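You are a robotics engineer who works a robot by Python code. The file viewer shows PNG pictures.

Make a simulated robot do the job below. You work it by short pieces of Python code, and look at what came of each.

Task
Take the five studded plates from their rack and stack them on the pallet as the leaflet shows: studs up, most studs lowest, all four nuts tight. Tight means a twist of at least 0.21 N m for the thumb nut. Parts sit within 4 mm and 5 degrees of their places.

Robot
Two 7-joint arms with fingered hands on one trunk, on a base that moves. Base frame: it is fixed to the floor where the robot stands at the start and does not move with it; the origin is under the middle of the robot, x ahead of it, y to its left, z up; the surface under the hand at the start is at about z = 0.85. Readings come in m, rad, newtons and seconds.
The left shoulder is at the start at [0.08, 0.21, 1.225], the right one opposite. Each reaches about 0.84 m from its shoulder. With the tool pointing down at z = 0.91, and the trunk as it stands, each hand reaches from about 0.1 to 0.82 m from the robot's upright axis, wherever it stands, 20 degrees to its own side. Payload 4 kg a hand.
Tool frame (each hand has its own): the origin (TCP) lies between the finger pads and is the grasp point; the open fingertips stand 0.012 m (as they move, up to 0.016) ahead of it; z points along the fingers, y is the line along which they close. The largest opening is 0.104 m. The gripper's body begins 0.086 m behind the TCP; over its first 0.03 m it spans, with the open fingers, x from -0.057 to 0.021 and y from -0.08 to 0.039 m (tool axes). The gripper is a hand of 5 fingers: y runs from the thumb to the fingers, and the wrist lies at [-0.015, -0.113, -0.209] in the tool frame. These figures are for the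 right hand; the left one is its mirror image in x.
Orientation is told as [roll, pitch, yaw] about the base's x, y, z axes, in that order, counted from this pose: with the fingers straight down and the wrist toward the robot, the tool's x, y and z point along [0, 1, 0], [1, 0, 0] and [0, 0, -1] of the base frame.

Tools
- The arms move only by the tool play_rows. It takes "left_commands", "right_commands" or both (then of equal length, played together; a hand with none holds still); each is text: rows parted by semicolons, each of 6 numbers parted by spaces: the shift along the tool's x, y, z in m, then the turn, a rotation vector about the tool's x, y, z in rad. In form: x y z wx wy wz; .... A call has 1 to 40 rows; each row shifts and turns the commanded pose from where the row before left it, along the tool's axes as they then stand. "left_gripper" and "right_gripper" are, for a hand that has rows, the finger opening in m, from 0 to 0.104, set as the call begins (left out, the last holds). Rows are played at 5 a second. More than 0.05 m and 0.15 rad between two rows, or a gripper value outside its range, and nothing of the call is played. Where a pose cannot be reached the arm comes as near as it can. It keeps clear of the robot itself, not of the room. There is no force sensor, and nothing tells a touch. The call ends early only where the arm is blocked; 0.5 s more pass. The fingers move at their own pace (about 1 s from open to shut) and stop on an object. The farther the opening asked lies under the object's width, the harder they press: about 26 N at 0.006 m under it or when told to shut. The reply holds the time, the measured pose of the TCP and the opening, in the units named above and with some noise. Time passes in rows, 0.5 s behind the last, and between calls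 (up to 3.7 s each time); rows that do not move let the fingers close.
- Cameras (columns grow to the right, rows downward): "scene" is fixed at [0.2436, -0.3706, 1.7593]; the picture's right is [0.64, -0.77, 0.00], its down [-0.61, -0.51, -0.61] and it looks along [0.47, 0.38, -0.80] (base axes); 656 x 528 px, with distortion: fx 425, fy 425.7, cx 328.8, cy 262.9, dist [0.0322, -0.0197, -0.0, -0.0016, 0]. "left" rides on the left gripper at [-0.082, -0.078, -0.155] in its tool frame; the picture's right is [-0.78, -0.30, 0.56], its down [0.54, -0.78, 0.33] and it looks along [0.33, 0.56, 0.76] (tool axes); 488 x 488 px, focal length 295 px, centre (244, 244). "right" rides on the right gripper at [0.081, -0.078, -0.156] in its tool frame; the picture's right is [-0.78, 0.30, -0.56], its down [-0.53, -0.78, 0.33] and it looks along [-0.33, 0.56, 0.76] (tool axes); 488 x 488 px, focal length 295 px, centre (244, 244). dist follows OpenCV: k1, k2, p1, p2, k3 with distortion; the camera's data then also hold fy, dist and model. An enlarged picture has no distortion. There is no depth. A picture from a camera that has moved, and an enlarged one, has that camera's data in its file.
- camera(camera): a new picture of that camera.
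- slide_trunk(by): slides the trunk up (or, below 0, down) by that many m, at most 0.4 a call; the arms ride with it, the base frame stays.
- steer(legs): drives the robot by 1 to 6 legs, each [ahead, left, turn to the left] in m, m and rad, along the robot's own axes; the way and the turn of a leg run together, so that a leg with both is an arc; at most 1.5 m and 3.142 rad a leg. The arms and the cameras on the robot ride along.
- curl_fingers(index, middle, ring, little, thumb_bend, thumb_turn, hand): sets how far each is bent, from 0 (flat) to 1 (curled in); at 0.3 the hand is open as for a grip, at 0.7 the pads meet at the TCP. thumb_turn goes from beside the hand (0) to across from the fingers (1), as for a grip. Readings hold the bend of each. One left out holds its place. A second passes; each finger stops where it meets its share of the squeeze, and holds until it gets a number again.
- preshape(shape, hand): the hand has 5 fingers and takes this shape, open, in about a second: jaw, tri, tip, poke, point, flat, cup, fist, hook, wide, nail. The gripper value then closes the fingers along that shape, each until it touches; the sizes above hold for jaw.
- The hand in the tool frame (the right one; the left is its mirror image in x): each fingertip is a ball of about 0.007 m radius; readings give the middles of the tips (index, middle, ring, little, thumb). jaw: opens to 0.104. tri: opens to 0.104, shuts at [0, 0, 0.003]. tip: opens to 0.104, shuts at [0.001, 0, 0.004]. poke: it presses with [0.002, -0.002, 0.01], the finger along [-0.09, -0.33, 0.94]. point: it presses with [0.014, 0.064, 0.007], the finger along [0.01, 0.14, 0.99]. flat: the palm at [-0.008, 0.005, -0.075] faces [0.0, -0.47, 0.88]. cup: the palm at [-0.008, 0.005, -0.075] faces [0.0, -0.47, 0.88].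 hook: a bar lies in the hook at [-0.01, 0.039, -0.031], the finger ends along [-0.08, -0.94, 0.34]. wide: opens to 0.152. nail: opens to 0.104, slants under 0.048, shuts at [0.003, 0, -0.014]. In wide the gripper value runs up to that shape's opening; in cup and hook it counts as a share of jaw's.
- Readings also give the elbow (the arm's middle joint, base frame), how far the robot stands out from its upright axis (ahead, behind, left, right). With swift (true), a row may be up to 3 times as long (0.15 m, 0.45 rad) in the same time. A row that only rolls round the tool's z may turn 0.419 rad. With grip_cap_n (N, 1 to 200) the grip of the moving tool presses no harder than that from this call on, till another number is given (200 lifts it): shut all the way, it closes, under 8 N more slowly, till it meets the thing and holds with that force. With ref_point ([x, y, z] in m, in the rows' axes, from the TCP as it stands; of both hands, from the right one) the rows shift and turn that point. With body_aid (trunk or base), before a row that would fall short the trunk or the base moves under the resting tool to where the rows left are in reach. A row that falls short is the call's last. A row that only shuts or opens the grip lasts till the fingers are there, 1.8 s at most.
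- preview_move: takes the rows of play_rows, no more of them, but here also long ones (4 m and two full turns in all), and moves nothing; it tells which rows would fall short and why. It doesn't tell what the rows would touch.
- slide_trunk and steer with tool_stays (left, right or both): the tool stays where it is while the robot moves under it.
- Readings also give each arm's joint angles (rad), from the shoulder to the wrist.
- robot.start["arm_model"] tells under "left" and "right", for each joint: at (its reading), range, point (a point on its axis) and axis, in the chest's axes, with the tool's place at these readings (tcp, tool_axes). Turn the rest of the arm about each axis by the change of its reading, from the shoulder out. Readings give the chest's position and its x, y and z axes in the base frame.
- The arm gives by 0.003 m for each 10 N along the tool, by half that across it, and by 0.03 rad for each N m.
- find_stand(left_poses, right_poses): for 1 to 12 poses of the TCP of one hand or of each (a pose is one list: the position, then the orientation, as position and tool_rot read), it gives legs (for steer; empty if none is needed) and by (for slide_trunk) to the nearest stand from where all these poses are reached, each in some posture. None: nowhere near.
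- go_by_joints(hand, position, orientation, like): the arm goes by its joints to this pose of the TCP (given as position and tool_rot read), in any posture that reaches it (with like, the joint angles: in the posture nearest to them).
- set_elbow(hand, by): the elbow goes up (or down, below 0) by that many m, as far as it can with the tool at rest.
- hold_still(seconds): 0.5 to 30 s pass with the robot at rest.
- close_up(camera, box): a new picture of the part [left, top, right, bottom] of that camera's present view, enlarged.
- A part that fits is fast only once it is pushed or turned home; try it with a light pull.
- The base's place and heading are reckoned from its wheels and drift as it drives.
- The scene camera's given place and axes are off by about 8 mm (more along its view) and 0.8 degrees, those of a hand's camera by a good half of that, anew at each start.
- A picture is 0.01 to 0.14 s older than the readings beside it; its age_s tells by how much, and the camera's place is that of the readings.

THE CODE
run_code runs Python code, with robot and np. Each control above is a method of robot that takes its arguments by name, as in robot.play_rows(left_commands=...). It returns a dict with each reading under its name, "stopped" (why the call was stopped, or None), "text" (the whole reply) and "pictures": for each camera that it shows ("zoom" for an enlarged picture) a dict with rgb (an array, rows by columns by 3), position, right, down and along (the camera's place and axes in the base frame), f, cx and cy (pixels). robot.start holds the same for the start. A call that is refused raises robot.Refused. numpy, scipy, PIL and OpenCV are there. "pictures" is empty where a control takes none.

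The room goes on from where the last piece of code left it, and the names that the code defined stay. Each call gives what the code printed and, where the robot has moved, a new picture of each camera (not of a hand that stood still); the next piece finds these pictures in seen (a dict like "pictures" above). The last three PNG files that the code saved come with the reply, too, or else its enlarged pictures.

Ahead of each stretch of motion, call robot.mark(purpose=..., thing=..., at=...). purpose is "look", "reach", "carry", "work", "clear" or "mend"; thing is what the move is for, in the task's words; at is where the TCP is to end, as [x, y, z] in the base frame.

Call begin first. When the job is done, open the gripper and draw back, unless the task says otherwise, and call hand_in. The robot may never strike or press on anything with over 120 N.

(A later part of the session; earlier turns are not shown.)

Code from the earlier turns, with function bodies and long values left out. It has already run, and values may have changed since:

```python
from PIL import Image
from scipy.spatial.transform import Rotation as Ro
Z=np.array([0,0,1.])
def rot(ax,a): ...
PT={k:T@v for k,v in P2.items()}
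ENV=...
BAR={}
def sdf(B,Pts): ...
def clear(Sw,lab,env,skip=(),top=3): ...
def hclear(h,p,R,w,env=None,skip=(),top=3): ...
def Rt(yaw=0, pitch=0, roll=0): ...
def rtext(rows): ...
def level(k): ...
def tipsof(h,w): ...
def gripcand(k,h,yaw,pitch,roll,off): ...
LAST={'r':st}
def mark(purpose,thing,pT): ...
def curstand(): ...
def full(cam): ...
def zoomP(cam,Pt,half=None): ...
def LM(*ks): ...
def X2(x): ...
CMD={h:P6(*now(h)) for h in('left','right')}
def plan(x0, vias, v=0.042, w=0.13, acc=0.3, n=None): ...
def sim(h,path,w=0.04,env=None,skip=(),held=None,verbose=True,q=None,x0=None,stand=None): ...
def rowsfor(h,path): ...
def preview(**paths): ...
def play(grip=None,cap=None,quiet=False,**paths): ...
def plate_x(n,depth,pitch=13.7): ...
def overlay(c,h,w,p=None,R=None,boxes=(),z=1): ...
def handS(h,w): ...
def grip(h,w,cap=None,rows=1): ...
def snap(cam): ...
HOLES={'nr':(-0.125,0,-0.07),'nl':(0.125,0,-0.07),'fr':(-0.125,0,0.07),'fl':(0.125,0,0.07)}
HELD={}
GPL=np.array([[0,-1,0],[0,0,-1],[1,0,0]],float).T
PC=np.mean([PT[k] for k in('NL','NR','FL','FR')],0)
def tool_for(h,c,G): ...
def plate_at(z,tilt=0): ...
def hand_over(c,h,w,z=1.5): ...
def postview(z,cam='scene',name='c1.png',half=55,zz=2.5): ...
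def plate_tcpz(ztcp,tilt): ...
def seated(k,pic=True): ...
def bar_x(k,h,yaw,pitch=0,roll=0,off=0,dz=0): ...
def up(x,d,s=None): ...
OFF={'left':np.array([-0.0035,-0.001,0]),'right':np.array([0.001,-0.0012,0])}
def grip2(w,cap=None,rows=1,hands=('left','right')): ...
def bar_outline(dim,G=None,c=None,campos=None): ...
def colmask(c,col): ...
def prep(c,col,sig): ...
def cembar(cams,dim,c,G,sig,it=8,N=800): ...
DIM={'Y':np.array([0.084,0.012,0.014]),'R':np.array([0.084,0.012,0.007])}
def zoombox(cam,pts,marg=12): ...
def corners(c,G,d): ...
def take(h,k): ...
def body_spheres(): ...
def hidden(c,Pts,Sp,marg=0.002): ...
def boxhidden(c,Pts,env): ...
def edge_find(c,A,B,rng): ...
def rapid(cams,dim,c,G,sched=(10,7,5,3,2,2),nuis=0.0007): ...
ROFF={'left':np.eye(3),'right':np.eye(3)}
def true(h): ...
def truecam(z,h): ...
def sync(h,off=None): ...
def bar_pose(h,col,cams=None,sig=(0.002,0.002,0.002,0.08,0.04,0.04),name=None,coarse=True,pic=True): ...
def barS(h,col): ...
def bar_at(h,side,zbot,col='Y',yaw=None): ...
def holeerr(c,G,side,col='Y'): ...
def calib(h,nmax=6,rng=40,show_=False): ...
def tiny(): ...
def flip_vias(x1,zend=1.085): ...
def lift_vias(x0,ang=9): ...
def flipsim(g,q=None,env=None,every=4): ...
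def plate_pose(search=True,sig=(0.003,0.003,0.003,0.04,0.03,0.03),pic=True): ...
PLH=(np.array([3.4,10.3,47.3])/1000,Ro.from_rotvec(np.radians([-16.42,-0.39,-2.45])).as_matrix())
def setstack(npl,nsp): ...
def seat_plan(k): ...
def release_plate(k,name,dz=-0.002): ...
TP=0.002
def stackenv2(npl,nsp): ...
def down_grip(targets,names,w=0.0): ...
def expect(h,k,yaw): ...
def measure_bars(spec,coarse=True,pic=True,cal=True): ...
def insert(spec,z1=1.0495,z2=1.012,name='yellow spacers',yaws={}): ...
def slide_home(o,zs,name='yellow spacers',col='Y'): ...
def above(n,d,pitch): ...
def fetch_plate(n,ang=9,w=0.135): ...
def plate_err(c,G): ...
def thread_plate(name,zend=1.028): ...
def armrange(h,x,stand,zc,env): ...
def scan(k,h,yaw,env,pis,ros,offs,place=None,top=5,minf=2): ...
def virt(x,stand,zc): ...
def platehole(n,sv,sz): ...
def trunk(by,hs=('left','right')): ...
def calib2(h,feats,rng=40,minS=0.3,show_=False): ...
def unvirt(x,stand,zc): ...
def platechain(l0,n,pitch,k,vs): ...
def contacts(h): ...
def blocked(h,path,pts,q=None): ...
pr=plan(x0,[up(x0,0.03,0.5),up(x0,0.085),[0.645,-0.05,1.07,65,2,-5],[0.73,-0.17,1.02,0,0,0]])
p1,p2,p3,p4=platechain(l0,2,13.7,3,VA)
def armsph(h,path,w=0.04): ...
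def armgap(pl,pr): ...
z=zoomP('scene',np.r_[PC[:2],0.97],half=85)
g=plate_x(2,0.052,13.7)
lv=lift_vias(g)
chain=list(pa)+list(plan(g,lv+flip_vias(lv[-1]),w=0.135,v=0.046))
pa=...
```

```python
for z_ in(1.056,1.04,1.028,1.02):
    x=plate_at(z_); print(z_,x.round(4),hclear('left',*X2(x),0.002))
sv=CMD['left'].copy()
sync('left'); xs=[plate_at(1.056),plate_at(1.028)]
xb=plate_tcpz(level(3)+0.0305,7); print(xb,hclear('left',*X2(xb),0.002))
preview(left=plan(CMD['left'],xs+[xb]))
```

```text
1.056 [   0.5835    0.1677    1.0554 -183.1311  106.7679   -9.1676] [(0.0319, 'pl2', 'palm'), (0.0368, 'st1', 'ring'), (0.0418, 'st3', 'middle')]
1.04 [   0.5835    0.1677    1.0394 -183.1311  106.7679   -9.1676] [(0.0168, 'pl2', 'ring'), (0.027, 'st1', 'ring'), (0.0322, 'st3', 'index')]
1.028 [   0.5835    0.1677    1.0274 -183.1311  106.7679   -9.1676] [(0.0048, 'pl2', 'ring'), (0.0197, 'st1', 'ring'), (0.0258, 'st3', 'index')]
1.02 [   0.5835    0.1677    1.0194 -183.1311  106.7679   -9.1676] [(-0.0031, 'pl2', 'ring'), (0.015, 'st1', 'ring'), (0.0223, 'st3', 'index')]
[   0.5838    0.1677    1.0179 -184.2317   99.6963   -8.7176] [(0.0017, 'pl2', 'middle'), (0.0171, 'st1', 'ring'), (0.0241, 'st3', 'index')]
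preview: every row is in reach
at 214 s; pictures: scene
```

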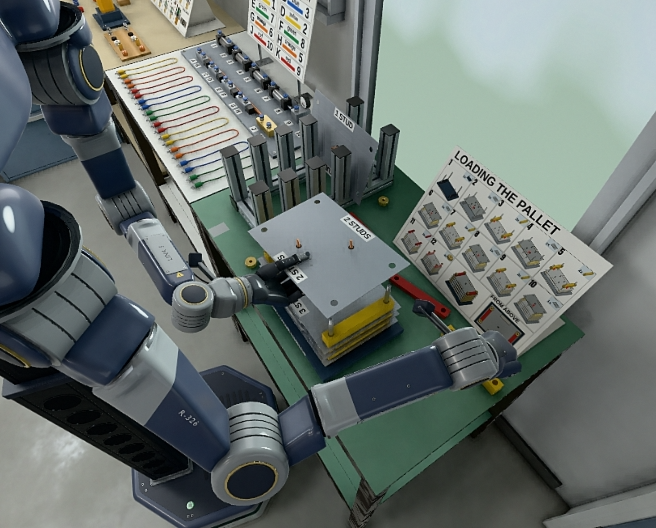

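```python
ok=thread_plate('plate with 2 studs',zend=1.034)
if ok:
    sync('left'); x=CMD['left'].copy()
    def zmin(x,w=0.002,cl=0.003,k='pl2'):
        x=np.array(x,float); x[2]=1.1
        for _ in range(6): x[2]-=hclear('left',*X2(x),w,{k:ENV[k]},top=1)[0][0]-cl
        return x
    for pi,ro in((106.8,-9),(100,-8.5),(94,-7),(88,-5),(82,-4),(76,-3)):
        y=x.copy(); y[4]=pi; y[5]=ro; y=zmin(y); print(pi,ro,round(y[2]-level(3),4),hclear('left',*X2(y),0.002))
```

```text
["left joints allow a turn about the tool's z of: [1.571, -2.793]"]
in hand [-0.3 13.7 45.2] [-16.84  -4.37  -9.05] res [0.1 0.1 0.1 0.1]
holes-posts mm {'NL': [-0.5, 0.0, 7.4], 'NR': [-1.1, 0.3, 10.7], 'FL': [-0.5, -0.3, 7.0], 'FR': [-1.2, -0.1, 10.4]}
["left joints allow a turn about the tool's z of: [1.396, -2.618]"]
left t 215.9 [0.5821 0.1686 1.0355] [176.7  106.56  -9.82] w 0.0003 q [-1.87, 0.02, 0.6, 1.36, -1.25, -1.46, -1.58] elbow [0.33 0.46 1.12]
   err mm [-1.  -0.2  1.4] deg [ 0.27  0.06 -0.27]
106.8 -9 0.0379 [(0.003, 'pl2', 'ring'), (0.0199, 'st1', 'ring'), (0.0254, 'st3', 'index')]
100 -8.5 0.0319 [(0.003, 'pl2', 'middle'), (0.019, 'st1', 'ring'), (0.0254, 'st3', 'index')]
94 -7 0.0286 [(0.003, 'pl2', 'middle'), (0.0191, 'st1', 'ring'), (0.0258, 'st3', 'index')]
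88 -5 0.0248 [(0.003, 'pl2', 'middle'), (0.0184, 'st1', 'ring'), (0.0256, 'st3', 'index')]
82 -4 0.0206 [(0.003, 'pl2', 'middle'), (0.0165, 'st1', 'ring'), (0.0246, 'st3', 'index')]
76 -3 0.0159 [(0.003, 'pl2', 'middle'), (0.0139, 'st1', 'ring'), (0.0228, 'st3', 'index')]
at 216 s; pictures: scene, left, c1.png
```

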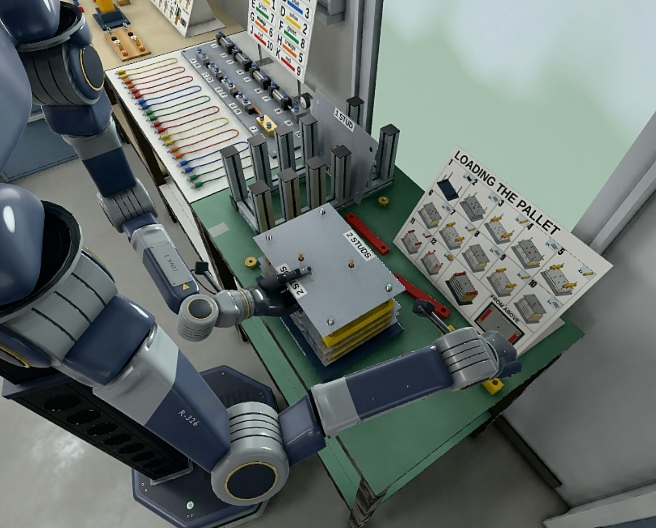

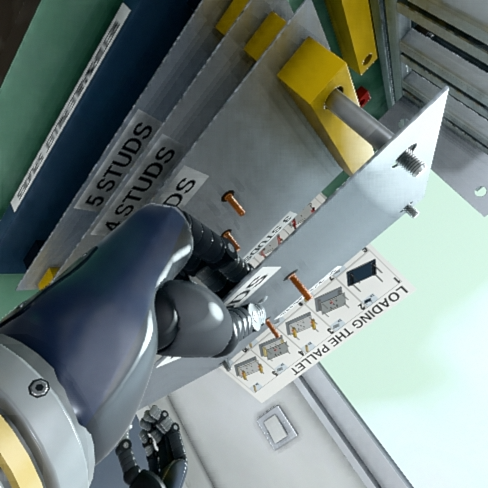

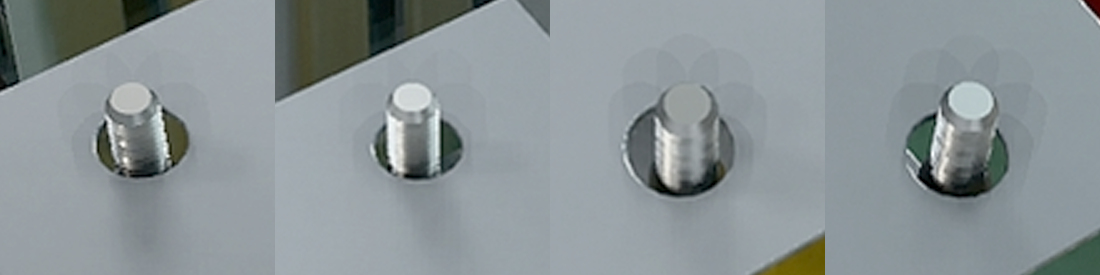

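```python
def seat_path(x,k,spec=((100,-8.5,0.033),(94,-7,0.0295),(88,-5,0.0255),(82,-4,0.0215))):
    vs=[]
    for pi,ro,dz in spec:
        y=np.array(x,float); y[4]=pi; y[5]=ro*x[5]/-9.; y[2]=level(k)+dz; vs.append(np.r_[y,0.4])
    return vs
sync('left'); x=CMD['left'].copy(); xt=plate_at(1.03); x[:2]=xt[:2]+[0.0005,0]; x[3]=xt[3]
vs=seat_path(x,3); pa=plan(CMD['left'],vs); sim('left',pa,0.002)
if preview(left=pa):
    mark('carry','plate with 2 studs',pa[-1]); play(left=pa)
    z=zoomP('scene',np.r_[PC[:2],1.0],half=85); Image.fromarray((255*(z['rgb']/255.)**0.75).astype(np.uint8)).save('c2.png')
```

```text
left 10 rows; ikerr 0.0002 margins [0.01, 1.18, 1.87, 1.02, 1.64, 0.55, 1.16] 
  q [-1.78, 0.06, 0.7, 1.55, -0.81, -1.45, -1.84] elbow [0.32 0.44 1.12] 
   [(0.0036, 'pl2', 'middle', 4), (0.0162, 'st1', 'ring', 10), (0.0243, 'st3', 'index', 10), (0.0336, 'pl1', 'middle', 4)]
preview: every row is in reach
["left joints allow a turn about the tool's z of: [1.92, -3.84]"]
left t 218.1 [0.5844 0.1687 1.0083] [176.95  82.72  -4.23] w 0.0003 q [-1.57, 0.05, 0.46, 1.55, -0.81, -1.46, -1.81] elbow [0.33 0.45 1.12]
   err mm [ 0.7 -0.  -0.6] deg [-0.18 -0.71 -0.09]
at 218 s; pictures: scene, left, c2.png
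```

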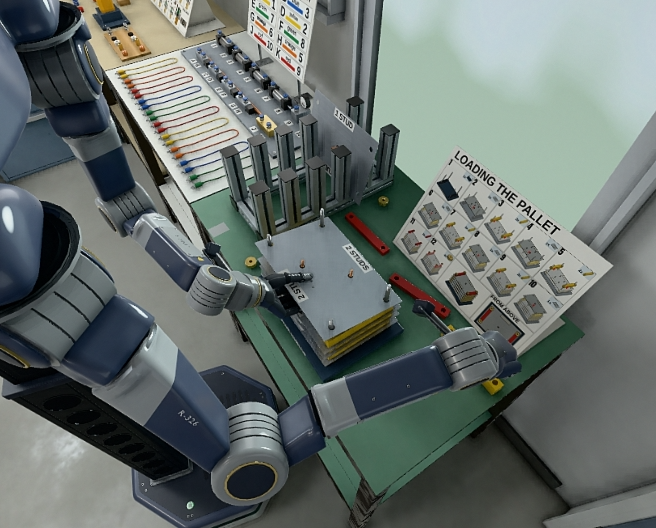

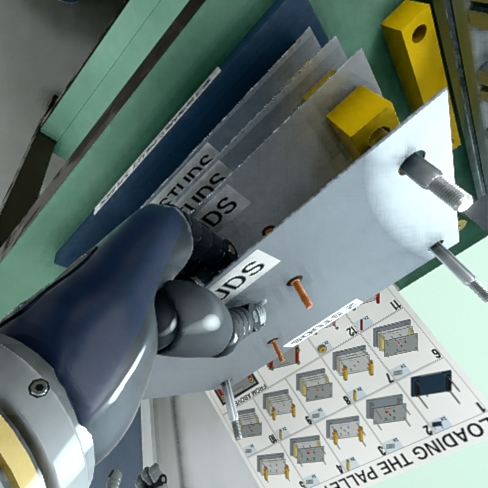

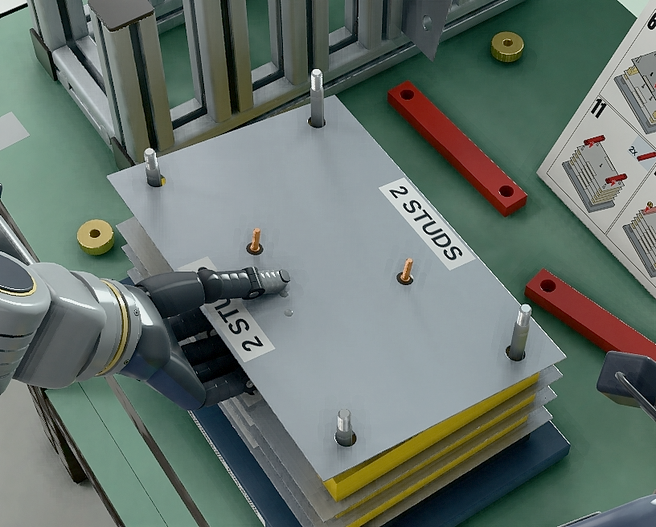

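```python
p,R=true('left'); Gt=rot([0,1,0],np.radians(10))@GPL; ct=np.array([PC[0],PC[1],level(3)+0.016]); HELD['left']=(R.T@(ct-p),R.T@Gt)
c,G,m=plate_pose(search=False)
print('near holes over seat',[(c+G@np.array(HOLES[a]))[2]-level(3) for a in HOLES], 'TCP',p-[0,0,level(3)], LAST['r']['left_fingertips'])
x=CMD['left'].copy()
for w_ in(0.016,0.036,0.05,0.078):
    for pi in(82,89):
        y=x.copy(); y[4]=pi; y[5]=-1; y=zmin(y,w_); T=y[:3]+tipsof('left',w_)@Rt(*y[3:]).T; print(w_,pi,'tcp',round(y[2]-level(3),4),'tip tops',(T[:,2]+0.007-level(3)).round(4))
```

```text
in hand [-0.2  1.  46.9] [-1.8  -2.43 -4.58] res [0.2 0.2 0.2 0.3]
holes-posts mm {'NL': [1.2, 0.2, -33.7], 'NR': [1.3, 0.5, -34.0], 'FL': [-0.5, 0.2, -55.6], 'FR': [-0.5, 0.4, -55.8]}
near holes over seat [np.float64(0.024961417212164827), np.float64(0.024795279977996465), np.float64(0.003149552202725392), np.float64(0.00298341496855703)] TCP [0.5844 0.1687 0.0209] [[-0.0056, 0.0059, 0.0027], [0.0123, 0.0054, 0.0041], [0.0274, 0.0044, -0.0022], [0.0422, 0.0031, -0.0127], [0.0017, -0.0047, 0.0026]]
0.016 82 tcp 0.0228 tip tops [0.0145 0.0142 0.0145 0.0162 0.0443]
0.016 89 tcp 0.0276 tip tops [0.0196 0.0193 0.0191 0.0191 0.0495]
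0.036 82 tcp 0.0267 tip tops [0.0085 0.0082 0.0085 0.0102 0.0581]
0.036 89 tcp 0.0315 tip tops [0.0135 0.0132 0.013  0.013  0.0634]
0.05 82 tcp 0.0283 tip tops [0.0032 0.0029 0.0031 0.0048 0.0666]
0.05 89 tcp 0.0332 tip tops [0.0082 0.0079 0.0077 0.0077 0.0721]
0.078 82 tcp 0.0316 tip tops [-0.0074 -0.0077 -0.0074 -0.0057  0.0838]
0.078 89 tcp 0.0365 tip tops [-0.0025 -0.0027 -0.003  -0.003   0.0894]
at 218 s; pictures: sh.png
```

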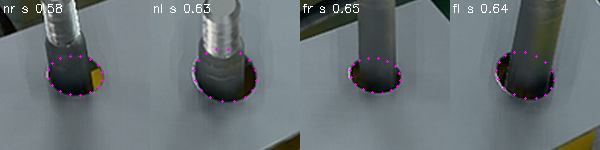

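```python
def release2(k,name,pitch=82,zc_=0.026,zd=0.032,w=0.074):
    seat=level(k); sync('left'); xc=CMD['left'].copy(); xc[2]=seat+zc_; xc[4]=pitch; xc[5]*=0.5
    xd=xc+[-0.003,0,0,0,0,0]; xd[2]=seat+zd; xd[5]=0; xe=xd+[-0.085,0,0,0,0,0]
    pa=plan(CMD['left'],[np.r_[xc,0.5]]); pb=plan(xc,[np.r_[xd,0.15],np.r_[xd+[-0.05,0,0,0,0,0],0.35],np.r_[xe,0.6]])
    sim('left',pb,w,x0=xc)
    if not preview(left=list(pa)+list(pb)): return
    mark('carry',name,xc); play(left=pa,grip={'left':0.016},quiet=True)
    mark('clear',name,xe); return play(left=pb,grip={'left':w})
release2(3,'plate with 2 studs')
seated(3); setstack(4,3)
```

```text
left 9 rows; ikerr 0.0001 margins [0.14, 1.15, 2.1, 0.93, 2.07, 0.35, 1.19] 
  q [-1.73, 0.01, 0.3, 1.63, -0.79, -1.66, -1.58] elbow [0.34 0.46 1.12] 
   [(0.0001, 'pl2', 'middle', 1), (0.0103, 'st1', 'ring', 1), (0.0185, 'st3', 'index', 1), (0.0301, 'pl1', 'middle', 1)]
preview: every row is in reach
["left joints allow a turn about the tool's z of: [1.92, -3.84]"]
["left joints allow a turn about the tool's z of: [1.92, -3.142]"]
left t 221.8 [0.4981 0.169  1.0191] [177.15  81.48  -0.14] w 0.0725 q [-1.7, 0.01, 0.28, 1.63, -0.78, -1.67, -1.58] elbow [0.34 0.46 1.12]
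   err mm [ 1.7  0.3 -0.3] deg [0.16 0.52 0.2 ]
plate [ 1.2  0.4 -0.3] [-0.06 -0.12  0.07] [0.1 0.1 0.1 0.1]
at 222 s; pictures: scene, left, c1.png
```

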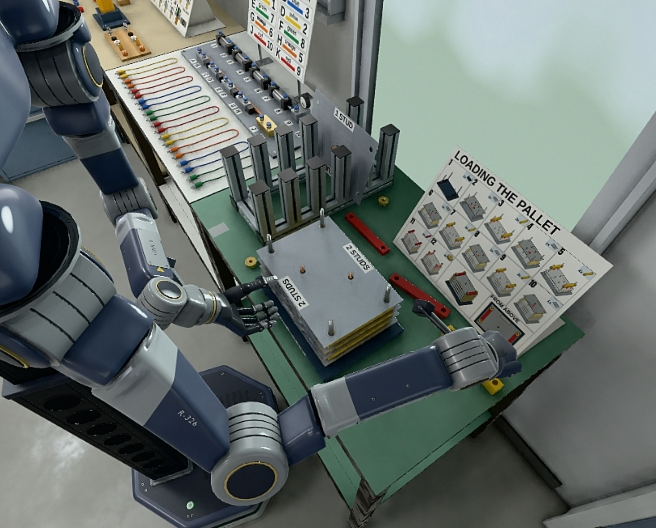

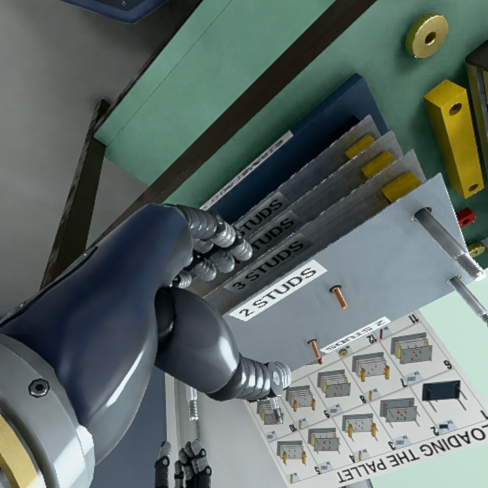

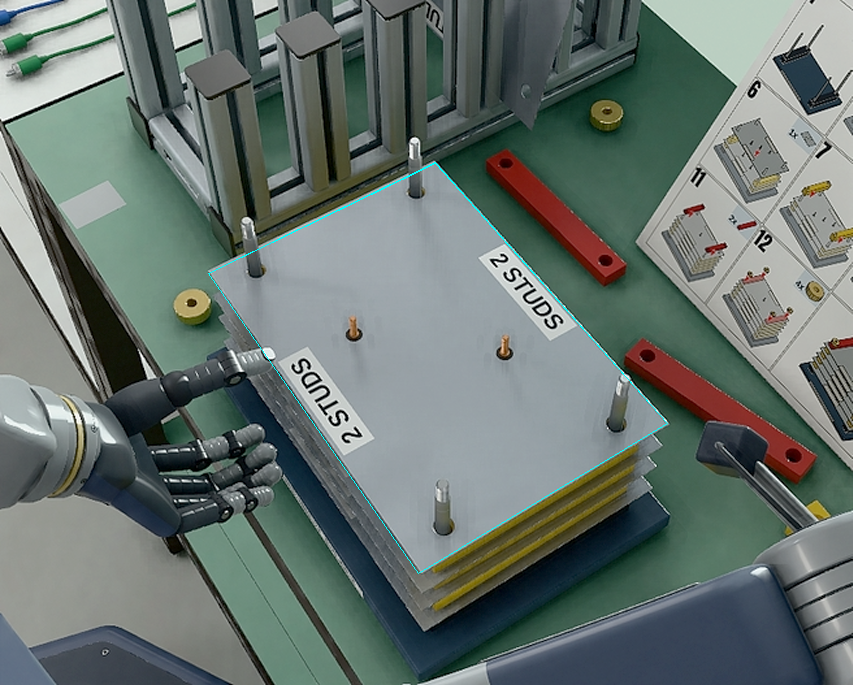

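```python
for k in ('upR0','upR1','upR2','railR','railF','pallet','blkL','pl3','Y2','N1','R1','P1'):
    B=ENV[k]; print(k,(B[0]-B[2]).round(4),(B[0]+B[2]).round(4))
res=[]
env={k:v for k,v in ENV.items() if k in('upR0','upR1','upR2','upR3','railR','railF','pallet','blkL','pl0','pl1','pl2','pl3','sp0L','sp1L','sp2L','postNL','postFL','N1','R1','P1','leaflet','upL0')}
import itertools
for h in('left','right'):
  for yaw in(-90,90):
    for pi in range(-24,25,6):
      for ro in range(-50,51,10):
        for off in np.arange(-0.075,0.0751,0.0075):
            p,R,hz,ok=gripcand('Y2',h,yaw,pi,ro,off)
            T=tipsof(h,0.024)@R.T+p; ok=ok&(np.abs(T[:,0]-0.6803)<0.081)
            if not(ok[4] and ok[:4].sum()>=2): continue
            c1=hclear(h,p,R,0.030,env,top=1)[0]; res.append((c1[0],h,yaw,pi,ro,round(off,4),c1[1:],int(ok[:4].sum())))
res.sort(key=lambda x:-x[0])
for r_ in res[:14]: print(r_)
z=zoomP('left',np.array([0.62,0.39,0.87]),half=70); Image.fromarray(overlay(z,None,0,boxes=[ENV[k] for k in('upR0','railR','Y2','pallet')],z=2)).save('c1.png')
```

```text
upR0 [0.592  0.4135 0.8494] [0.632  0.4535 1.046 ]
upR1 [0.672  0.4143 0.8494] [0.712  0.4543 1.046 ]
upR2 [0.752  0.4151 0.8494] [0.792  0.4551 1.046 ]
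railR [0.589  0.4135 0.8494] [1.034  0.4555 0.8894]
railF [0.589  0.42   0.8494] [0.632  0.61   0.8894]
pallet [0.519  0.008  0.8494] [0.742  0.325  0.8694]
blkL [0.542  0.278  0.8494] [0.719  0.305  0.8974]
pl3 [0.5303 0.0235 0.9874] [0.7303 0.3095 0.9894]
Y2 [0.5963 0.3713 0.8494] [0.7643 0.3953 0.8774]
N1 [0.519  0.3683 0.8494] [0.549  0.3983 0.8654]
R1 [0.7662 0.2884 0.8494] [0.9342 0.3124 0.8634]
P1 [0.8958 0.3732 0.8868] [0.8978 0.6592 1.0868]
(-0.0031, 'left', -90, 24, 50, np.float64(-0.075), ('railR', 'thumb'), 2)
(-0.0046, 'right', 90, -24, 50, np.float64(-0.0225), ('railR', 'middle'), 3)
(-0.0046, 'right', 90, -24, 50, np.float64(-0.015), ('railR', 'middle'), 3)
(-0.0046, 'right', 90, -24, 50, np.float64(-0.0075), ('railR', 'middle'), 3)
(-0.0052, 'right', 90, -24, 40, np.float64(-0.03), ('upR2', 'middle'), 3)
(-0.0053, 'right', 90, -24, 30, np.float64(-0.0675), ('upR2', 'middle'), 2)
(-0.0053, 'right', 90, -24, 30, np.float64(-0.06), ('upR2', 'middle'), 2)
(-0.0053, 'right', 90, -24, 30, np.float64(-0.0525), ('upR2', 'middle'), 3)
(-0.0053, 'right', 90, -24, 40, np.float64(-0.0525), ('upR2', 'middle'), 2)
(-0.0053, 'right', 90, -24, 40, np.float64(-0.045), ('upR2', 'middle'), 2)
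(-0.0053, 'right', 90, -24, 40, np.float64(-0.0375), ('upR2', 'middle'), 2)
(-0.0053, 'right', 90, -24, 50, np.float64(-0.0525), ('upR2', 'middle'), 2)
(-0.0053, 'right', 90, -24, 50, np.float64(-0.045), ('upR2', 'middle'), 2)
(-0.0053, 'right', 90, -24, 50, np.float64(-0.0375), ('upR2', 'middle'), 3)
at 222 s; pictures: c1.png
```

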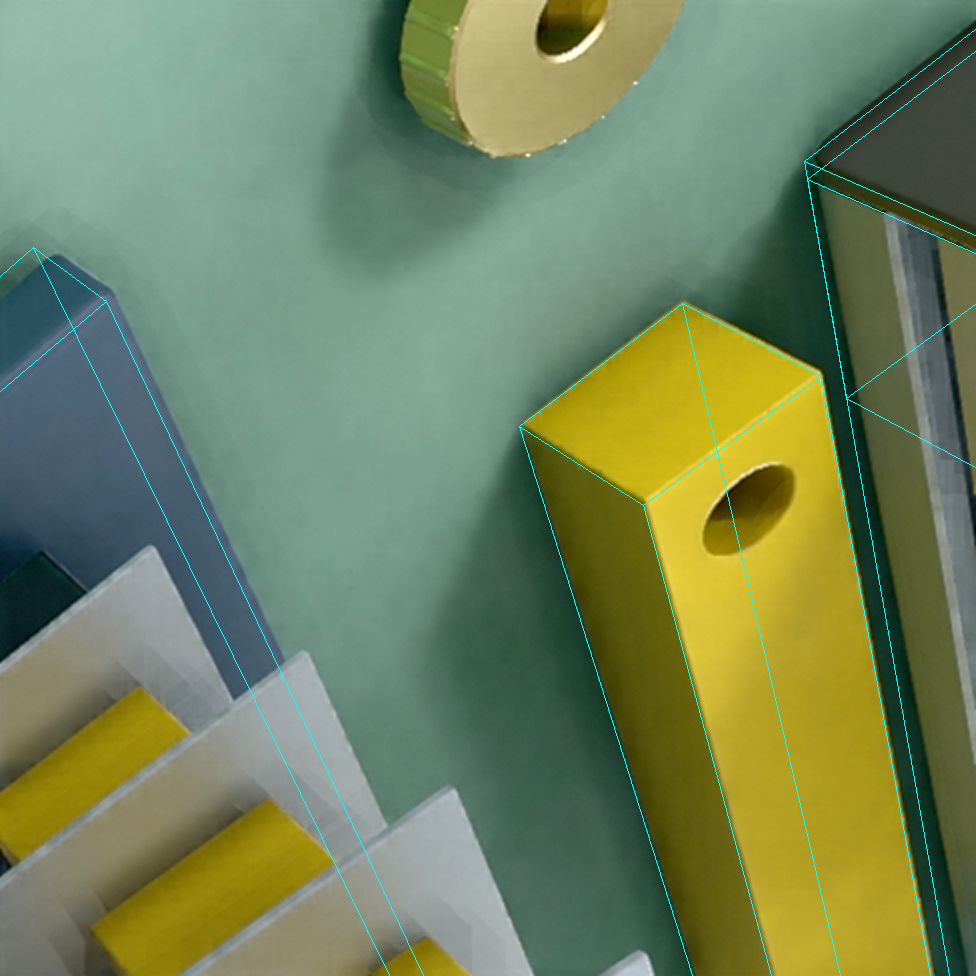

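```python
BAR0=BAR['Y2']; DR=0.042
env={k:v for k,v in ENV.items() if k in('upR0','upR1','upR2','railR','railF','pallet','blkL','pl0','pl1','pl2','pl3','sp0L','sp1L','sp2L','postNL','postFL','N1','upL0','table')}
hole=PT['Y2a']+[0,0,0.0036]
def dragpose(yaw,pi,ro,w,d=0,dz=0):
    R=Rt(yaw,pi,ro); t=tipsof('left',w)[4]; return np.r_[hole+[-d,0,dz]-R@t,yaw,pi,ro]
def dragclear(yaw,pi,ro,w):
    out=[]
    for d in(0,DR):
        x=dragpose(yaw,pi,ro,w,d); S,lab=handS('left',w); Sw=S.copy(); Sw[:,:3]=x[:3]+S[:,:3]@Rt(yaw,pi,ro).T
        out+=clear(Sw,lab,env,top=2); nt=np.array([l!='thumb' for l in lab])
        out+=clear(Sw[nt],[l for l in lab if l!='thumb'],{'bar':(BAR0[0]-[d,0,0],BAR0[1],BAR0[2])},top=1)
    return sorted(out)[:3]
res=[]
for yaw in(-105,-90,-75,-60):
  for pi in(-16,-8,0,8):
    for ro in(15,25,35,45):
      for w in(0.016,0.024,0.032):
        c1=dragclear(yaw,pi,ro,w); res.append((c1[0][0],yaw,pi,ro,w,c1))
res.sort(key=lambda x:-x[0])
for r_ in res[:10]: print(r_)
for r_ in [r_ for r_ in res if r_[1]==-90][:5]: print(r_)
BAR['Y2']=(BAR0[0]-[DR,0,0],BAR0[1],BAR0[2]); res=[]
env2={k:v for k,v in env.items() if k!='table'}
for pi in range(-12,13,4):
  for ro in range(0,41,5):
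    for off in np.arange(-0.074,-0.05,0.004):
        p,R,hz,ok=gripcand('Y2','left',-90,pi,ro,off)
        T=tipsof('left',0.024)@R.T+p; ok=ok&(np.abs(T[:,0]-BAR['Y2'][0][0])<0.080)
        if not(ok[4] and ok[:2].all()): continue
        c1=hclear('left',p,R,0.036,env2,top=2); res.append((c1[0][0],pi,ro,round(off,4),c1,(hz*1000).round(0).tolist()))
res.sort(key=lambda x:-x[0])
for r_ in res[:8]: print(r_)
for ro in(10,15,20,25): print([r_ for r_ in res if r_[2]==ro][:1])
BAR['Y2']=BAR0
```

```text
(0.0079, -60, -8, 35, 0.016, [(0.0079, 'pl2', 'palm'), (0.0079, 'pl2', 'palm'), (0.0083, 'upR0', 'thumb')])
(0.0065, -60, -16, 45, 0.016, [(0.0065, 'railR', 'thumb'), (0.0065, 'upR0', 'thumb'), (0.0095, 'pl1', 'middle')])
(0.0063, -60, -16, 35, 0.024, [(0.0063, 'upR0', 'thumb'), (0.007, 'railR', 'thumb'), (0.0086, 'pl1', 'middle')])
(0.0056, -75, 0, 35, 0.016, [(0.0056, 'pl1', 'middle'), (0.0056, 'pl1', 'middle'), (0.0064, 'upR0', 'thumb')])
(0.0051, -60, -16, 35, 0.016, [(0.0051, 'upR0', 'thumb'), (0.0059, 'railR', 'thumb'), (0.0117, 'bar', 'middle')])
(0.0047, -90, 8, 45, 0.016, [(0.0047, 'pl1', 'middle'), (0.0047, 'pl1', 'middle'), (0.0049, 'pl0', 'middle')])
(0.0043, -60, -16, 45, 0.024, [(0.0043, 'pl1', 'middle'), (0.0043, 'pl1', 'middle'), (0.0076, 'upR0', 'thumb')])
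(0.0043, -60, -8, 35, 0.024, [(0.0043, 'pl2', 'palm'), (0.0043, 'pl2', 'palm'), (0.0046, 'pl1', 'middle')])
(0.0041, -75, 0, 45, 0.016, [(0.0041, 'pl1', 'middle'), (0.0041, 'pl1', 'middle'), (0.0075, 'upR0', 'thumb')])
(0.0039, -75, -8, 45, 0.016, [(0.0039, 'upR0', 'thumb'), (0.005, 'railR', 'thumb'), (0.0082, 'pl1', 'middle')])
(0.0047, -90, 8, 45, 0.016, [(0.0047, 'pl1', 'middle'), (0.0047, 'pl1', 'middle'), (0.0049, 'pl0', 'middle')])
(0.0038, -90, 8, 35, 0.016, [(0.0038, 'pl1', 'middle'), (0.0038, 'pl1', 'middle'), (0.0054, 'upR0', 'thumb')])
(0.0032, -90, 0, 45, 0.024, [(0.0032, 'upR0', 'thumb'), (0.0043, 'pl1', 'ring'), (0.0043, 'pl1', 'ring')])
(0.0019, -90, 0, 35, 0.024, [(0.0019, 'upR0', 'thumb'), (0.0031, 'pl1', 'middle'), (0.0031, 'pl1', 'middle')])
(0.0016, -90, 0, 45, 0.016, [(0.0016, 'upR0', 'thumb'), (0.0045, 'railR', 'thumb'), (0.0095, 'pl1', 'middle')])
(0.0123, 8, 40, np.float64(-0.07), [(0.0123, 'pl0', 'middle'), (0.0125, 'N1', 'index')], [10.0, 20.0, 34.0, 54.0, 18.0])
(0.0122, 8, 30, np.float64(-0.07), [(0.0122, 'pl0', 'middle'), (0.0123, 'N1', 'index')], [11.0, 19.0, 31.0, 50.0, 19.0])
(0.0122, 8, 35, np.float64(-0.07), [(0.0122, 'pl0', 'middle'), (0.0124, 'N1', 'index')], [10.0, 20.0, 33.0, 53.0, 19.0])
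(0.012, 8, 25, np.float64(-0.07), [(0.012, 'N1', 'index'), (0.0122, 'pl0', 'middle')], [11.0, 18.0, 29.0, 47.0, 19.0])
(0.0116, 4, 30, np.float64(-0.07), [(0.0116, 'N1', 'index'), (0.0132, 'railR', 'thumb')], [11.0, 19.0, 31.0, 51.0, 17.0])
(0.0116, 8, 20, np.float64(-0.07), [(0.0116, 'N1', 'index'), (0.0122, 'pl0', 'middle')], [11.0, 17.0, 26.0, 44.0, 19.0])
(0.0115, 4, 35, np.float64(-0.07), [(0.0115, 'N1', 'index'), (0.0131, 'railR', 'thumb')], [10.0, 20.0, 33.0, 53.0, 17.0])
(0.0115, 4, 40, np.float64(-0.07), [(0.0115, 'N1', 'index'), (0.013, 'railR', 'thumb')], [10.0, 20.0, 34.0, 54.0, 16.0])
[(0.0016, 12, 10, np.float64(-0.074), [(0.0016, 'upR0', 'wrist'), (0.007, 'N1', 'index')], [10.0, 13.0, 20.0, 36.0, 20.0])]
[(0.0087, 12, 15, np.float64(-0.07), [(0.0087, 'upR0', 'palm'), (0.0105, 'pl0', 'middle')], [10.0, 14.0, 22.0, 39.0, 20.0])]
[(0.0116, 8, 20, np.float64(-0.07), [(0.0116, 'N1', 'index'), (0.0122, 'pl0', 'middle')], [11.0, 17.0, 26.0, 44.0, 19.0])]
[(0.012, 8, 25, np.float64(-0.07), [(0.012, 'N1', 'index'), (0.0122, 'pl0', 'middle')], [11.0, 18.0, 29.0, 47.0, 19.0])]
at 222 s; pictures: none, as the robot has not moved
```

```python
from scipy.optimize import differential_evolution
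def dragcost(v):
    yaw,pi,ro,w=v; S,lab=handS('left',w); nt=np.array([l!='thumb' for l in lab]); R=Rt(yaw,pi,ro); out=[]
    for d in(0,DR/2,DR):
        x=dragpose(yaw,pi,ro,w,d); P_=x[:3]+S[:,:3]@R.T
        out+=[(sdf(B,P_)-S[:,3]).min()+(0.004 if k in('table','N1') else 0) for k,B in env.items()]
    out.append((sdf((BAR0[0]-[DR,0,0],BAR0[1],BAR0[2]),P_[nt])-S[nt,3]).min()+0.008)
    return -min(out)
for yr in((-95,-85),(-75,-65),(-60,-50),(-45,-35),(-30,-15)):
    s=differential_evolution(dragcost,[yr,(-40,20),(5,55),(0.002,0.03)],seed=1,maxiter=14,popsize=8,polish=False,tol=0.02)
    print(s.x.round(3),round(-s.fun,4),dragclear(*s.x))
```

```text
[-89.971  12.429  49.998   0.006] 0.0065 [(0.0005, 'bar', 'index'), (0.0005, 'bar', 'index'), (0.0065, 'pl2', 'palm')]
[-66.317  -2.181  36.6     0.01 ] 0.0078 [(0.0044, 'bar', 'middle'), (0.0044, 'bar', 'middle'), (0.0078, 'upR0', 'thumb')]
[-51.291 -12.373  38.118   0.008] 0.0095 [(0.0027, 'bar', 'index'), (0.0027, 'bar', 'index'), (0.0095, 'pl2', 'palm')]
[-35.016 -22.59   30.954   0.015] 0.012 [(0.0081, 'bar', 'index'), (0.0081, 'bar', 'index'), (0.012, 'pl2', 'index')]
[-21.38  -38.222  30.706   0.025] 0.0145 [(0.0105, 'N1', 'thumb'), (0.0145, 'railR', 'thumb'), (0.0148, 'pl2', 'index')]
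at 222 s; pictures: none, as the robot has not moved
```

```python
sd,zc=curstand(); WD=0.012; OD=(-55,-10,37)
print(dragclear(*OD,WD))
d0=dragpose(*OD,WD); d1=dragpose(*OD,WD,DR); print(d0,d1)
BAR['Y2']=(BAR0[0]-[DR,0,0],BAR0[1],BAR0[2]); g2=bar_x('Y2','left',-90,8,22,-0.068); print(g2,hclear('left',*X2(g2),0.036,env2))
g6=bar_x('Y6','right',-1.8,0,0,0.011)
def placed(g,k,side,zb,yaw): 
    c=BAR[k][0]; d=rot(Z,np.radians(yaw-g[3]))@(g[:3]-c); return np.r_[np.array([PC[0],0.2917 if side=='L' else 0.0415,zb+BAR[k][2][2]])+d,yaw,g[4],g[5]]
P_={'d0':('left',d0),'d1':('left',d1),'g2':('left',g2),'Lh':('left',placed(g2,'Y2','L',1.06,-90)),'Ls':('left',placed(g2,'Y2','L',level(3)+TP,-90)),'Rh':('left',placed(g2,'Y2','R',1.06,-90)),
    'g6':('right',g6),'6h':('right',placed(g6,'Y6','R',1.06,90))}
for k,(h,x) in P_.items(): print(k,x.round(3),[(lambda r:None if r is None else r[:2])(armrange(h,x,sd,z_,ENV)) for z_ in(1.46,1.42,1.38,1.35)])
BAR['Y2']=BAR0
```

```text
[(0.0063, 'bar', 'index'), (0.0063, 'bar', 'index'), (0.0081, 'pl2', 'palm')]
[  0.6149   0.3716   0.8849 -55.     -10.      37.    ] [  0.5729   0.3716   0.8849 -55.     -10.      37.    ]
[  0.5703   0.3833   0.8686 -90.       8.      22.    ] [(0.012, 'railR', 'thumb'), (0.0122, 'pl0', 'middle'), (0.0133, 'N1', 'index')]
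d0 [  0.615   0.372   0.885 -55.    -10.     37.   ] [(0.432, 0.71), (0.394, 0.65), (0.355, 0.6), (0.327, 0.57)]
d1 [  0.573   0.372   0.885 -55.    -10.     37.   ] [(0.423, 0.59), (0.384, 0.52), (0.345, 0.46), (0.315, 0.42)]
g2 [  0.57    0.383   0.869 -90.      8.     22.   ] [(0.414, 0.82), (0.378, 0.78), (0.342, 0.76), (0.317, 0.67)]
Lh [  0.562   0.292   1.079 -90.      8.     22.   ] [(0.24, 0.38), (0.214, 0.28), (0.192, 0.21), (0.181, 0.17)]
Ls [  0.562   0.292   1.009 -90.      8.     22.   ] [(0.294, 0.58), (0.262, 0.46), (0.233, 0.35), (0.214, 0.29)]
Rh [  0.562   0.042   1.079 -90.      8.     22.   ] [(0.392, 0.84), (0.377, 0.86), (0.365, 0.81), (0.359, 0.77)]
g6 [ 0.823 -0.118  0.868 -1.8    0.     0.   ] [None, None, (0.592, 0.19), (0.577, 0.4)]
6h [ 0.619  0.042  1.078 90.     0.     0.   ] [(0.454, 0.79), (0.44, 0.8), (0.43, 0.76), (0.425, 0.7)]
at 222 s; pictures: none, as the robot has not moved
```

```python
DZ=0.05; sync('left'); sync('right'); l0=CMD['left']; print(l0)
pre=d0+[-0.012,0.0,0.03,0,0,0]
g6=bar_x('Y6','right',-1.8,-3,0,0.011)
pr=plan(CMD['right'],[up(g6,0.028+DZ+0.03)+[-0.02,-0.01,0,0,0,0],up(g6,0.028+DZ,0.6)]); sim('right',pr,0.04)
VV={'a':[[0.47,0.25,1.02,-150,58,12],[0.49,0.35,1.01,-100,22,28],[0.55,0.375,0.99,-65,-5,36]],
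    'b':[[0.48,0.22,1.07,-165,70,8],[0.53,0.30,1.10,-120,35,20],[0.57,0.37,1.03,-70,-2,34]],
    'c':[[0.46,0.27,0.99,-160,50,20],[0.48,0.36,0.98,-110,15,35],[0.55,0.378,0.975,-68,-6,37]]}
for nm,vs in VV.items():
    pl=plan(l0,vs+[up(pre,DZ,0.6)]); print(nm); q=sim('left',pl,0.03)
    tail=[d0,d1,up(d1,0.02),up(g2,0.028),g2]
    preview(left=list(pl)+[up(x,DZ) for x in tail]); 
tiny()
```

```text
[   0.4981    0.169     1.0191 -182.8495   81.4757   -0.1359]
right 7 rows; ikerr 0.0002 margins [1.2, 1.31, 1.78, 0.51, 2.14, 0.99, 2.72] 
  q [0.29, 0.86, -0.75, 0.54, 0.72, -0.61, -0.24] elbow [ 0.41 -0.09  1.21] 
   [(0.0582, 'Y6', 'thumb', 7), (0.075, 'leaflet', 'middle', 7), (0.0751, 'postFR', 'cam', 7), (0.0756, 'N4', 'thumb', 7)]
a
left 22 rows; ikerr 0.0002 margins [0.17, 0.16, 2.21, 0.27, 2.09, 0.18, 1.43] 
  q [-0.66, -0.71, 0.29, 1.91, -0.34, -0.27, -0.18] elbow [0.2  0.61 1.21] 
   [(0.0106, 'upR0', 'thumb', 22), (0.0118, 'pl3', 'index', 22), (0.0178, 'sp2L', 'index', 22), (0.0185, 'postNL', 'index', 22)]
preview: every row is in reach
b
left 23 rows; ikerr 0.0002 margins [0.17, 0.34, 1.84, 0.17, 2.09, 0.01, 1.42] 
  q [-0.39, -0.67, 0.21, 1.91, 0.19, -0.26, -0.85] elbow [0.17 0.56 1.2 ] 
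   [(0.0106, 'upR0', 'thumb', 23), (0.0118, 'pl3', 'index', 23), (0.0178, 'sp2L', 'index', 23), (0.0185, 'postNL', 'index', 23)]
preview: every row is in reach
c
left 22 rows; ikerr 0.0002 margins [0.17, 0.08, 2.28, 0.36, 2.1, 0.34, 1.43] 
  q [-0.52, -0.69, 0.25, 1.91, -0.07, -0.25, -0.53] elbow [0.19 0.58 1.2 ] 
   [(0.0106, 'upR0', 'thumb', 22), (0.0118, 'pl3', 'index', 22), (0.0178, 'sp2L', 'index', 22), (0.0185, 'postNL', 'index', 22)]
preview: every row is in reach
at 222 s; pictures: scene, none.png
```

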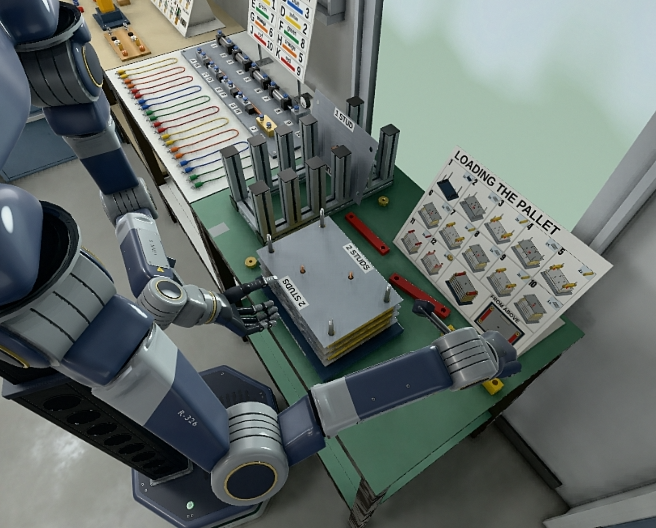

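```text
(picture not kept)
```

```python
def pv(h,path):
    r=robot.preview_move(**{h+'_commands':rtext(rowsfor(h,path))}); s=' | '.join(l[:330] for l in r['text'].split('\n') if 'fingertips' not in l); print(len(path),s); return 'fall short' not in s
Lh,Ls=P_['Lh'][1],P_['Ls'][1]; g1=plate_x(1,0.052,13.7); lv=lift_vias(g1)
for nm in('a','b'):
  for zup in(1.42,1.455):
    U=lambda x:up(np.array(x,float),1.42-zup)
    ch=VV[nm]+[up(pre,DZ)]+[up(x,DZ) for x in(d0,d1,up(d1,0.02),up(g2,0.028),g2)]+[U(up(g2,0.15)),U(up(Lh,0.01)+[0,0.05,0,0,0,0]),U(Lh),U(Ls),U(up(Lh,0.01))]
    pv('left',[np.array(x,float) for x in ch])
    ch+=[U([0.66,0.38,1.13,-55,10,12]),U([0.8,0.48,1.17,-20,13,3]),U(above(1,0.14,13.7)),U(g1),U(lv[1][:6])]+[U(x) for x in flip_vias(lv[-1])]+[U([0.583,0.17,1.04,-183,82,-4])]
    pv('left',[np.array(x,float) for x in ch])
tiny()
```

```text
14 every row is in reach
24 every row is in reach
14 every row is in reach
24 every row is in reach
14 every row is in reach
24 every row is in reach
14 every row is in reach
24 every row is in reach
at 222 s; pictures: scene, none.png
```

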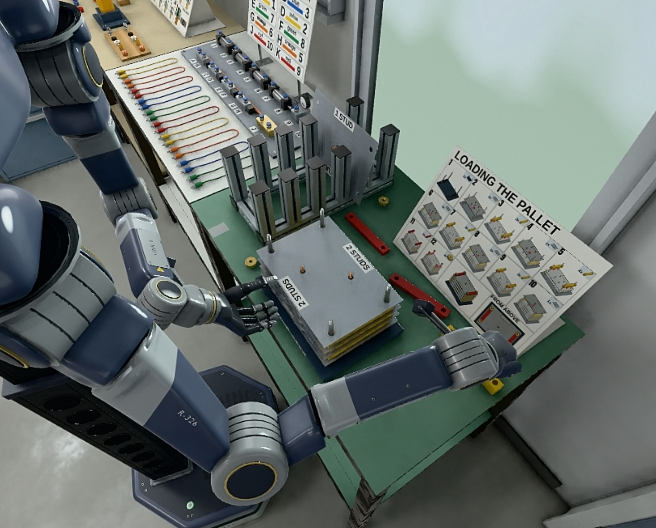

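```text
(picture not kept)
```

```python
pre=d0+[-0.04,0.002,0.03,0,0,0]; print(hclear('left',*X2(pre),WD),hclear('left',*X2(up(pre,DZ)),WD))
pl=plan(l0,[[0.47,0.25,1.02,-150,58,12],[0.485,0.35,1.005,-100,22,28],[0.535,0.375,0.985,-67,-4,36],up(pre,DZ,0.6)]); sim('left',pl,0.02)
if preview(left=pl,right=pr):
    mark('reach','yellow spacers',d0)
    play(left=pl,right=pr,grip={'left':WD})
    trunk(1.37-curstand()[1])
    calib('left',show_=True); calib('right')
```

```text
[(0.01, 'pl3', 'palm'), (0.0117, 'pl2', 'index'), (0.0162, 'sp2L', 'index')] [(0.0169, 'pl3', 'index'), (0.023, 'sp2L', 'index'), (0.0254, 'postNL', 'index')]
left 22 rows; ikerr 0.0002 margins [0.17, 0.14, 2.21, 0.28, 2.09, 0.18, 1.43] 
  q [-0.53, -0.78, 0.19, 1.94, -0.46, -0.22, -0.13] elbow [0.17 0.6  1.22] 
   [(0.0155, 'pl3', 'index', 22), (0.0216, 'sp2L', 'index', 22), (0.0248, 'postNL', 'index', 22), (0.0265, 'upR0', 'thumb', 22)]
preview: every row is in reach
["left joints allow a turn about the tool's z of: [2.618, -0.524]", "right joints allow a turn about the tool's z of: [1.222, -0.524]"]
left t 227.3 [0.573  0.3728 0.9641] [-55.33  -9.9   36.83] w 0.0119 q [-0.48, -0.78, 0.17, 1.94, -0.35, -0.2, -0.26] elbow [0.17 0.59 1.22]
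   err mm [-1.8 -0.8 -0.8] deg [-0.03  0.19 -0.27]
right t 227.3 [ 0.8222 -0.1169  0.9447] [-1.51 -2.75 -0.52] w 0.0408 q [0.3, 0.85, -0.74, 0.57, 0.69, -0.63, -0.23] elbow [ 0.4  -0.09  1.21]
   err mm [-1.1  0.7 -1.1] deg [-0.51  0.26  0.29]
trunk 1.4184 -> 1.3725
left t 228.5 [0.5731 0.3732 0.9161] [-55.28  -9.9   36.83] w 0.0119 q [-0.47, -0.78, 0.17, 1.94, -0.32, -0.2, -0.3] elbow [0.17 0.59 1.17]
right t 228.5 [ 0.8206 -0.1182  0.897 ] [-1.51 -2.75 -0.52] w 0.0408 q [0.3, 0.85, -0.75, 0.57, 0.7, -0.63, -0.22] elbow [ 0.41 -0.09  1.16]
left off [-0.4 -0.2  2.9] [ 0.01 -0.14 -0.02] {'N1': 0.3, 'Y2a': 0.6}
right off [-0.4  0.3  0.6] [ 0.02  0.01 -0.08] {'N4': 0.2, 'Y6a': 0.3, 'R2b': 0.1}
at 229 s; pictures: scene, right, left, sh.png
```

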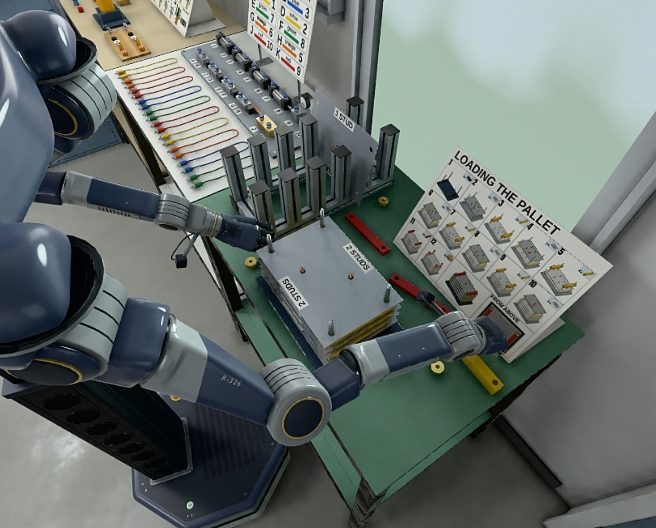

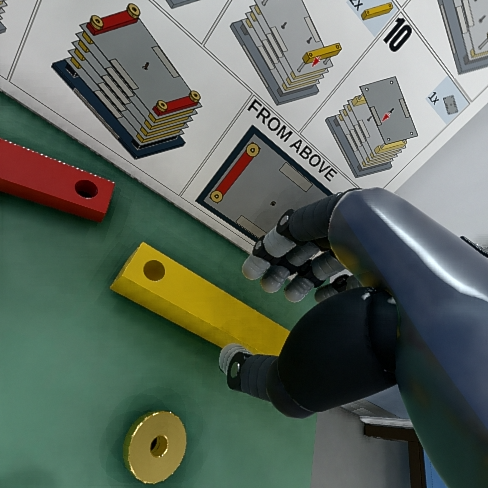

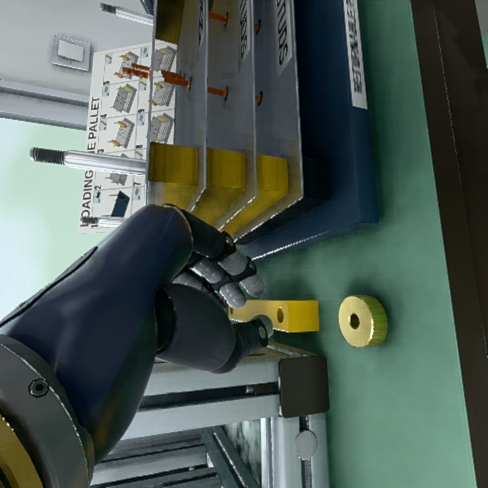

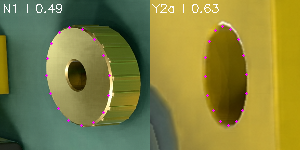

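```python
ims=[]
for P0 in([0.53,0.3095,0.975],[0.5603,0.2917,1.035],[0.5963,0.39,0.868]):
    z=zoomP('left',np.array(P0),half=50); ims.append(overlay(truecam(z,'left'),None,0,boxes=[ENV[k] for k in('pl3','pl2','postNL','Y2','railR')],z=1.2))
Image.fromarray(np.hstack(ims)).save('c1.png'); print(full('left')['position'])
```

```text
[0.3833 0.3684 0.9862]
at 229 s; pictures: c1.png
```

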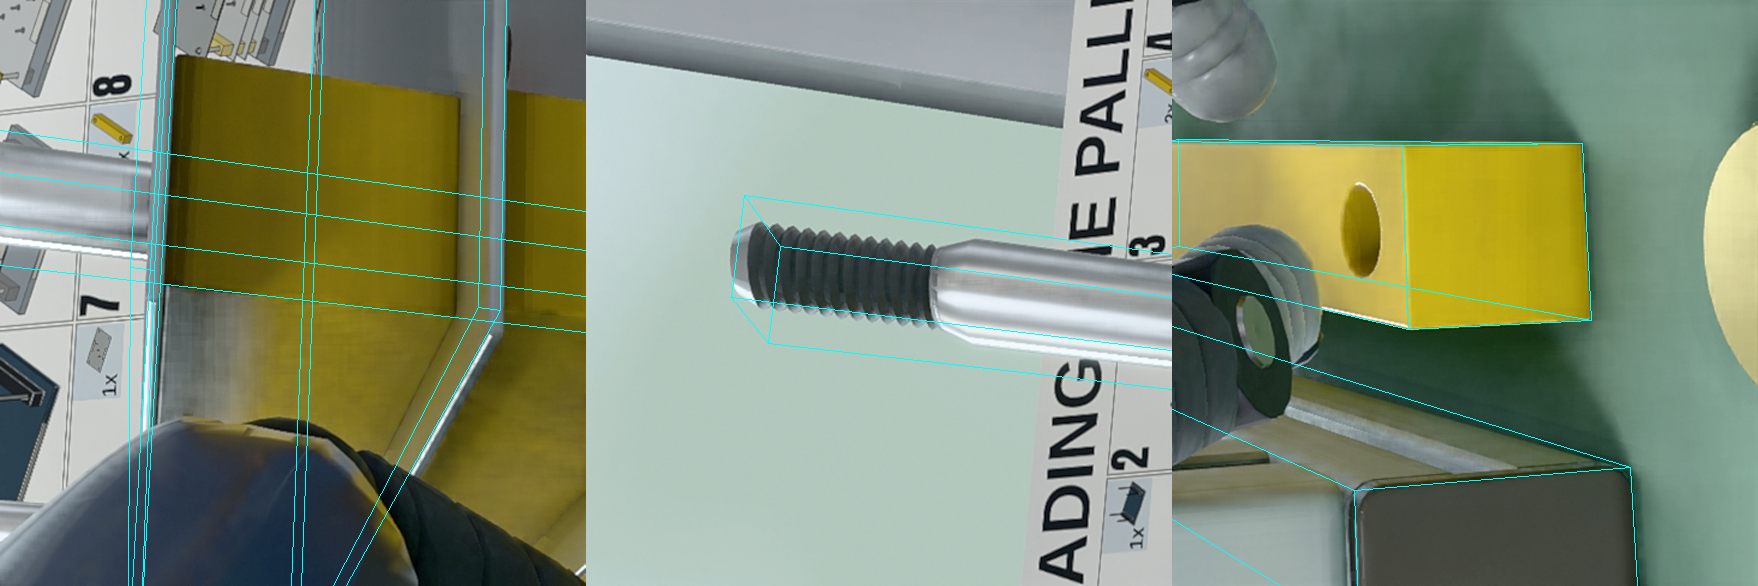

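```python
sync('left'); print(LAST['r']['left_fingertips'])
d0=dragpose(*OD,WD,0,0.0003)
pl=plan(CMD['left'],[np.r_[d0+[-0.012,0,0.02,0,0,0],0.4],np.r_[up(d0,0.008),0.3],np.r_[d0,0.15]]); sim('left',pl,WD,skip=('Y2',))
mark('reach','yellow spacer',d0); play(left=pl)
p,R=true('left'); print('thumb',p+R@np.array(LAST['r']['left_fingertips'][4]),hole)
z=zoomP('left',PT['Y2a'],half=55); Image.fromarray(overlay(truecam(z,'left'),None,0,boxes=[ENV[k] for k in('Y2','railR')],z=1.6)).save('c1.png')
```

```text
[[-0.0058, 0.0132, 0.004], [0.0106, 0.0125, 0.0045], [0.0271, 0.0136, 0.0013], [0.0419, 0.016, -0.0119], [0.0001, -0.0144, 0.0028]]
left 6 rows; ikerr 0.0002 margins [1.24, 0.39, 2.26, 0.63, 2.56, 1.78, 2.7] 
  q [-0.62, -0.64, 0.31, 1.77, -0.25, -0.19, -0.3] elbow [0.21 0.59 1.14] 
   [(0.0057, 'pl2', 'index', 4), (0.0084, 'pl3', 'index', 1), (0.0091, 'upR0', 'thumb', 5), (0.0098, 'railR', 'thumb', 6)]
["left joints allow a turn about the tool's z of: [1.92, -0.524]"]
left t 230.2 [0.6153 0.3704 0.8841] [-54.8   -9.99  36.99] w 0.0123 q [-0.6, -0.63, 0.3, 1.78, -0.26, -0.2, -0.31] elbow [0.2  0.58 1.14]
   err mm [ 0.4 -1.2 -1.1] deg [0.   0.01 0.21]
thumb [0.6118 0.3833 0.8856] [0.6103 0.3834 0.8809]
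at 230 s; pictures: scene, left, c1.png
```

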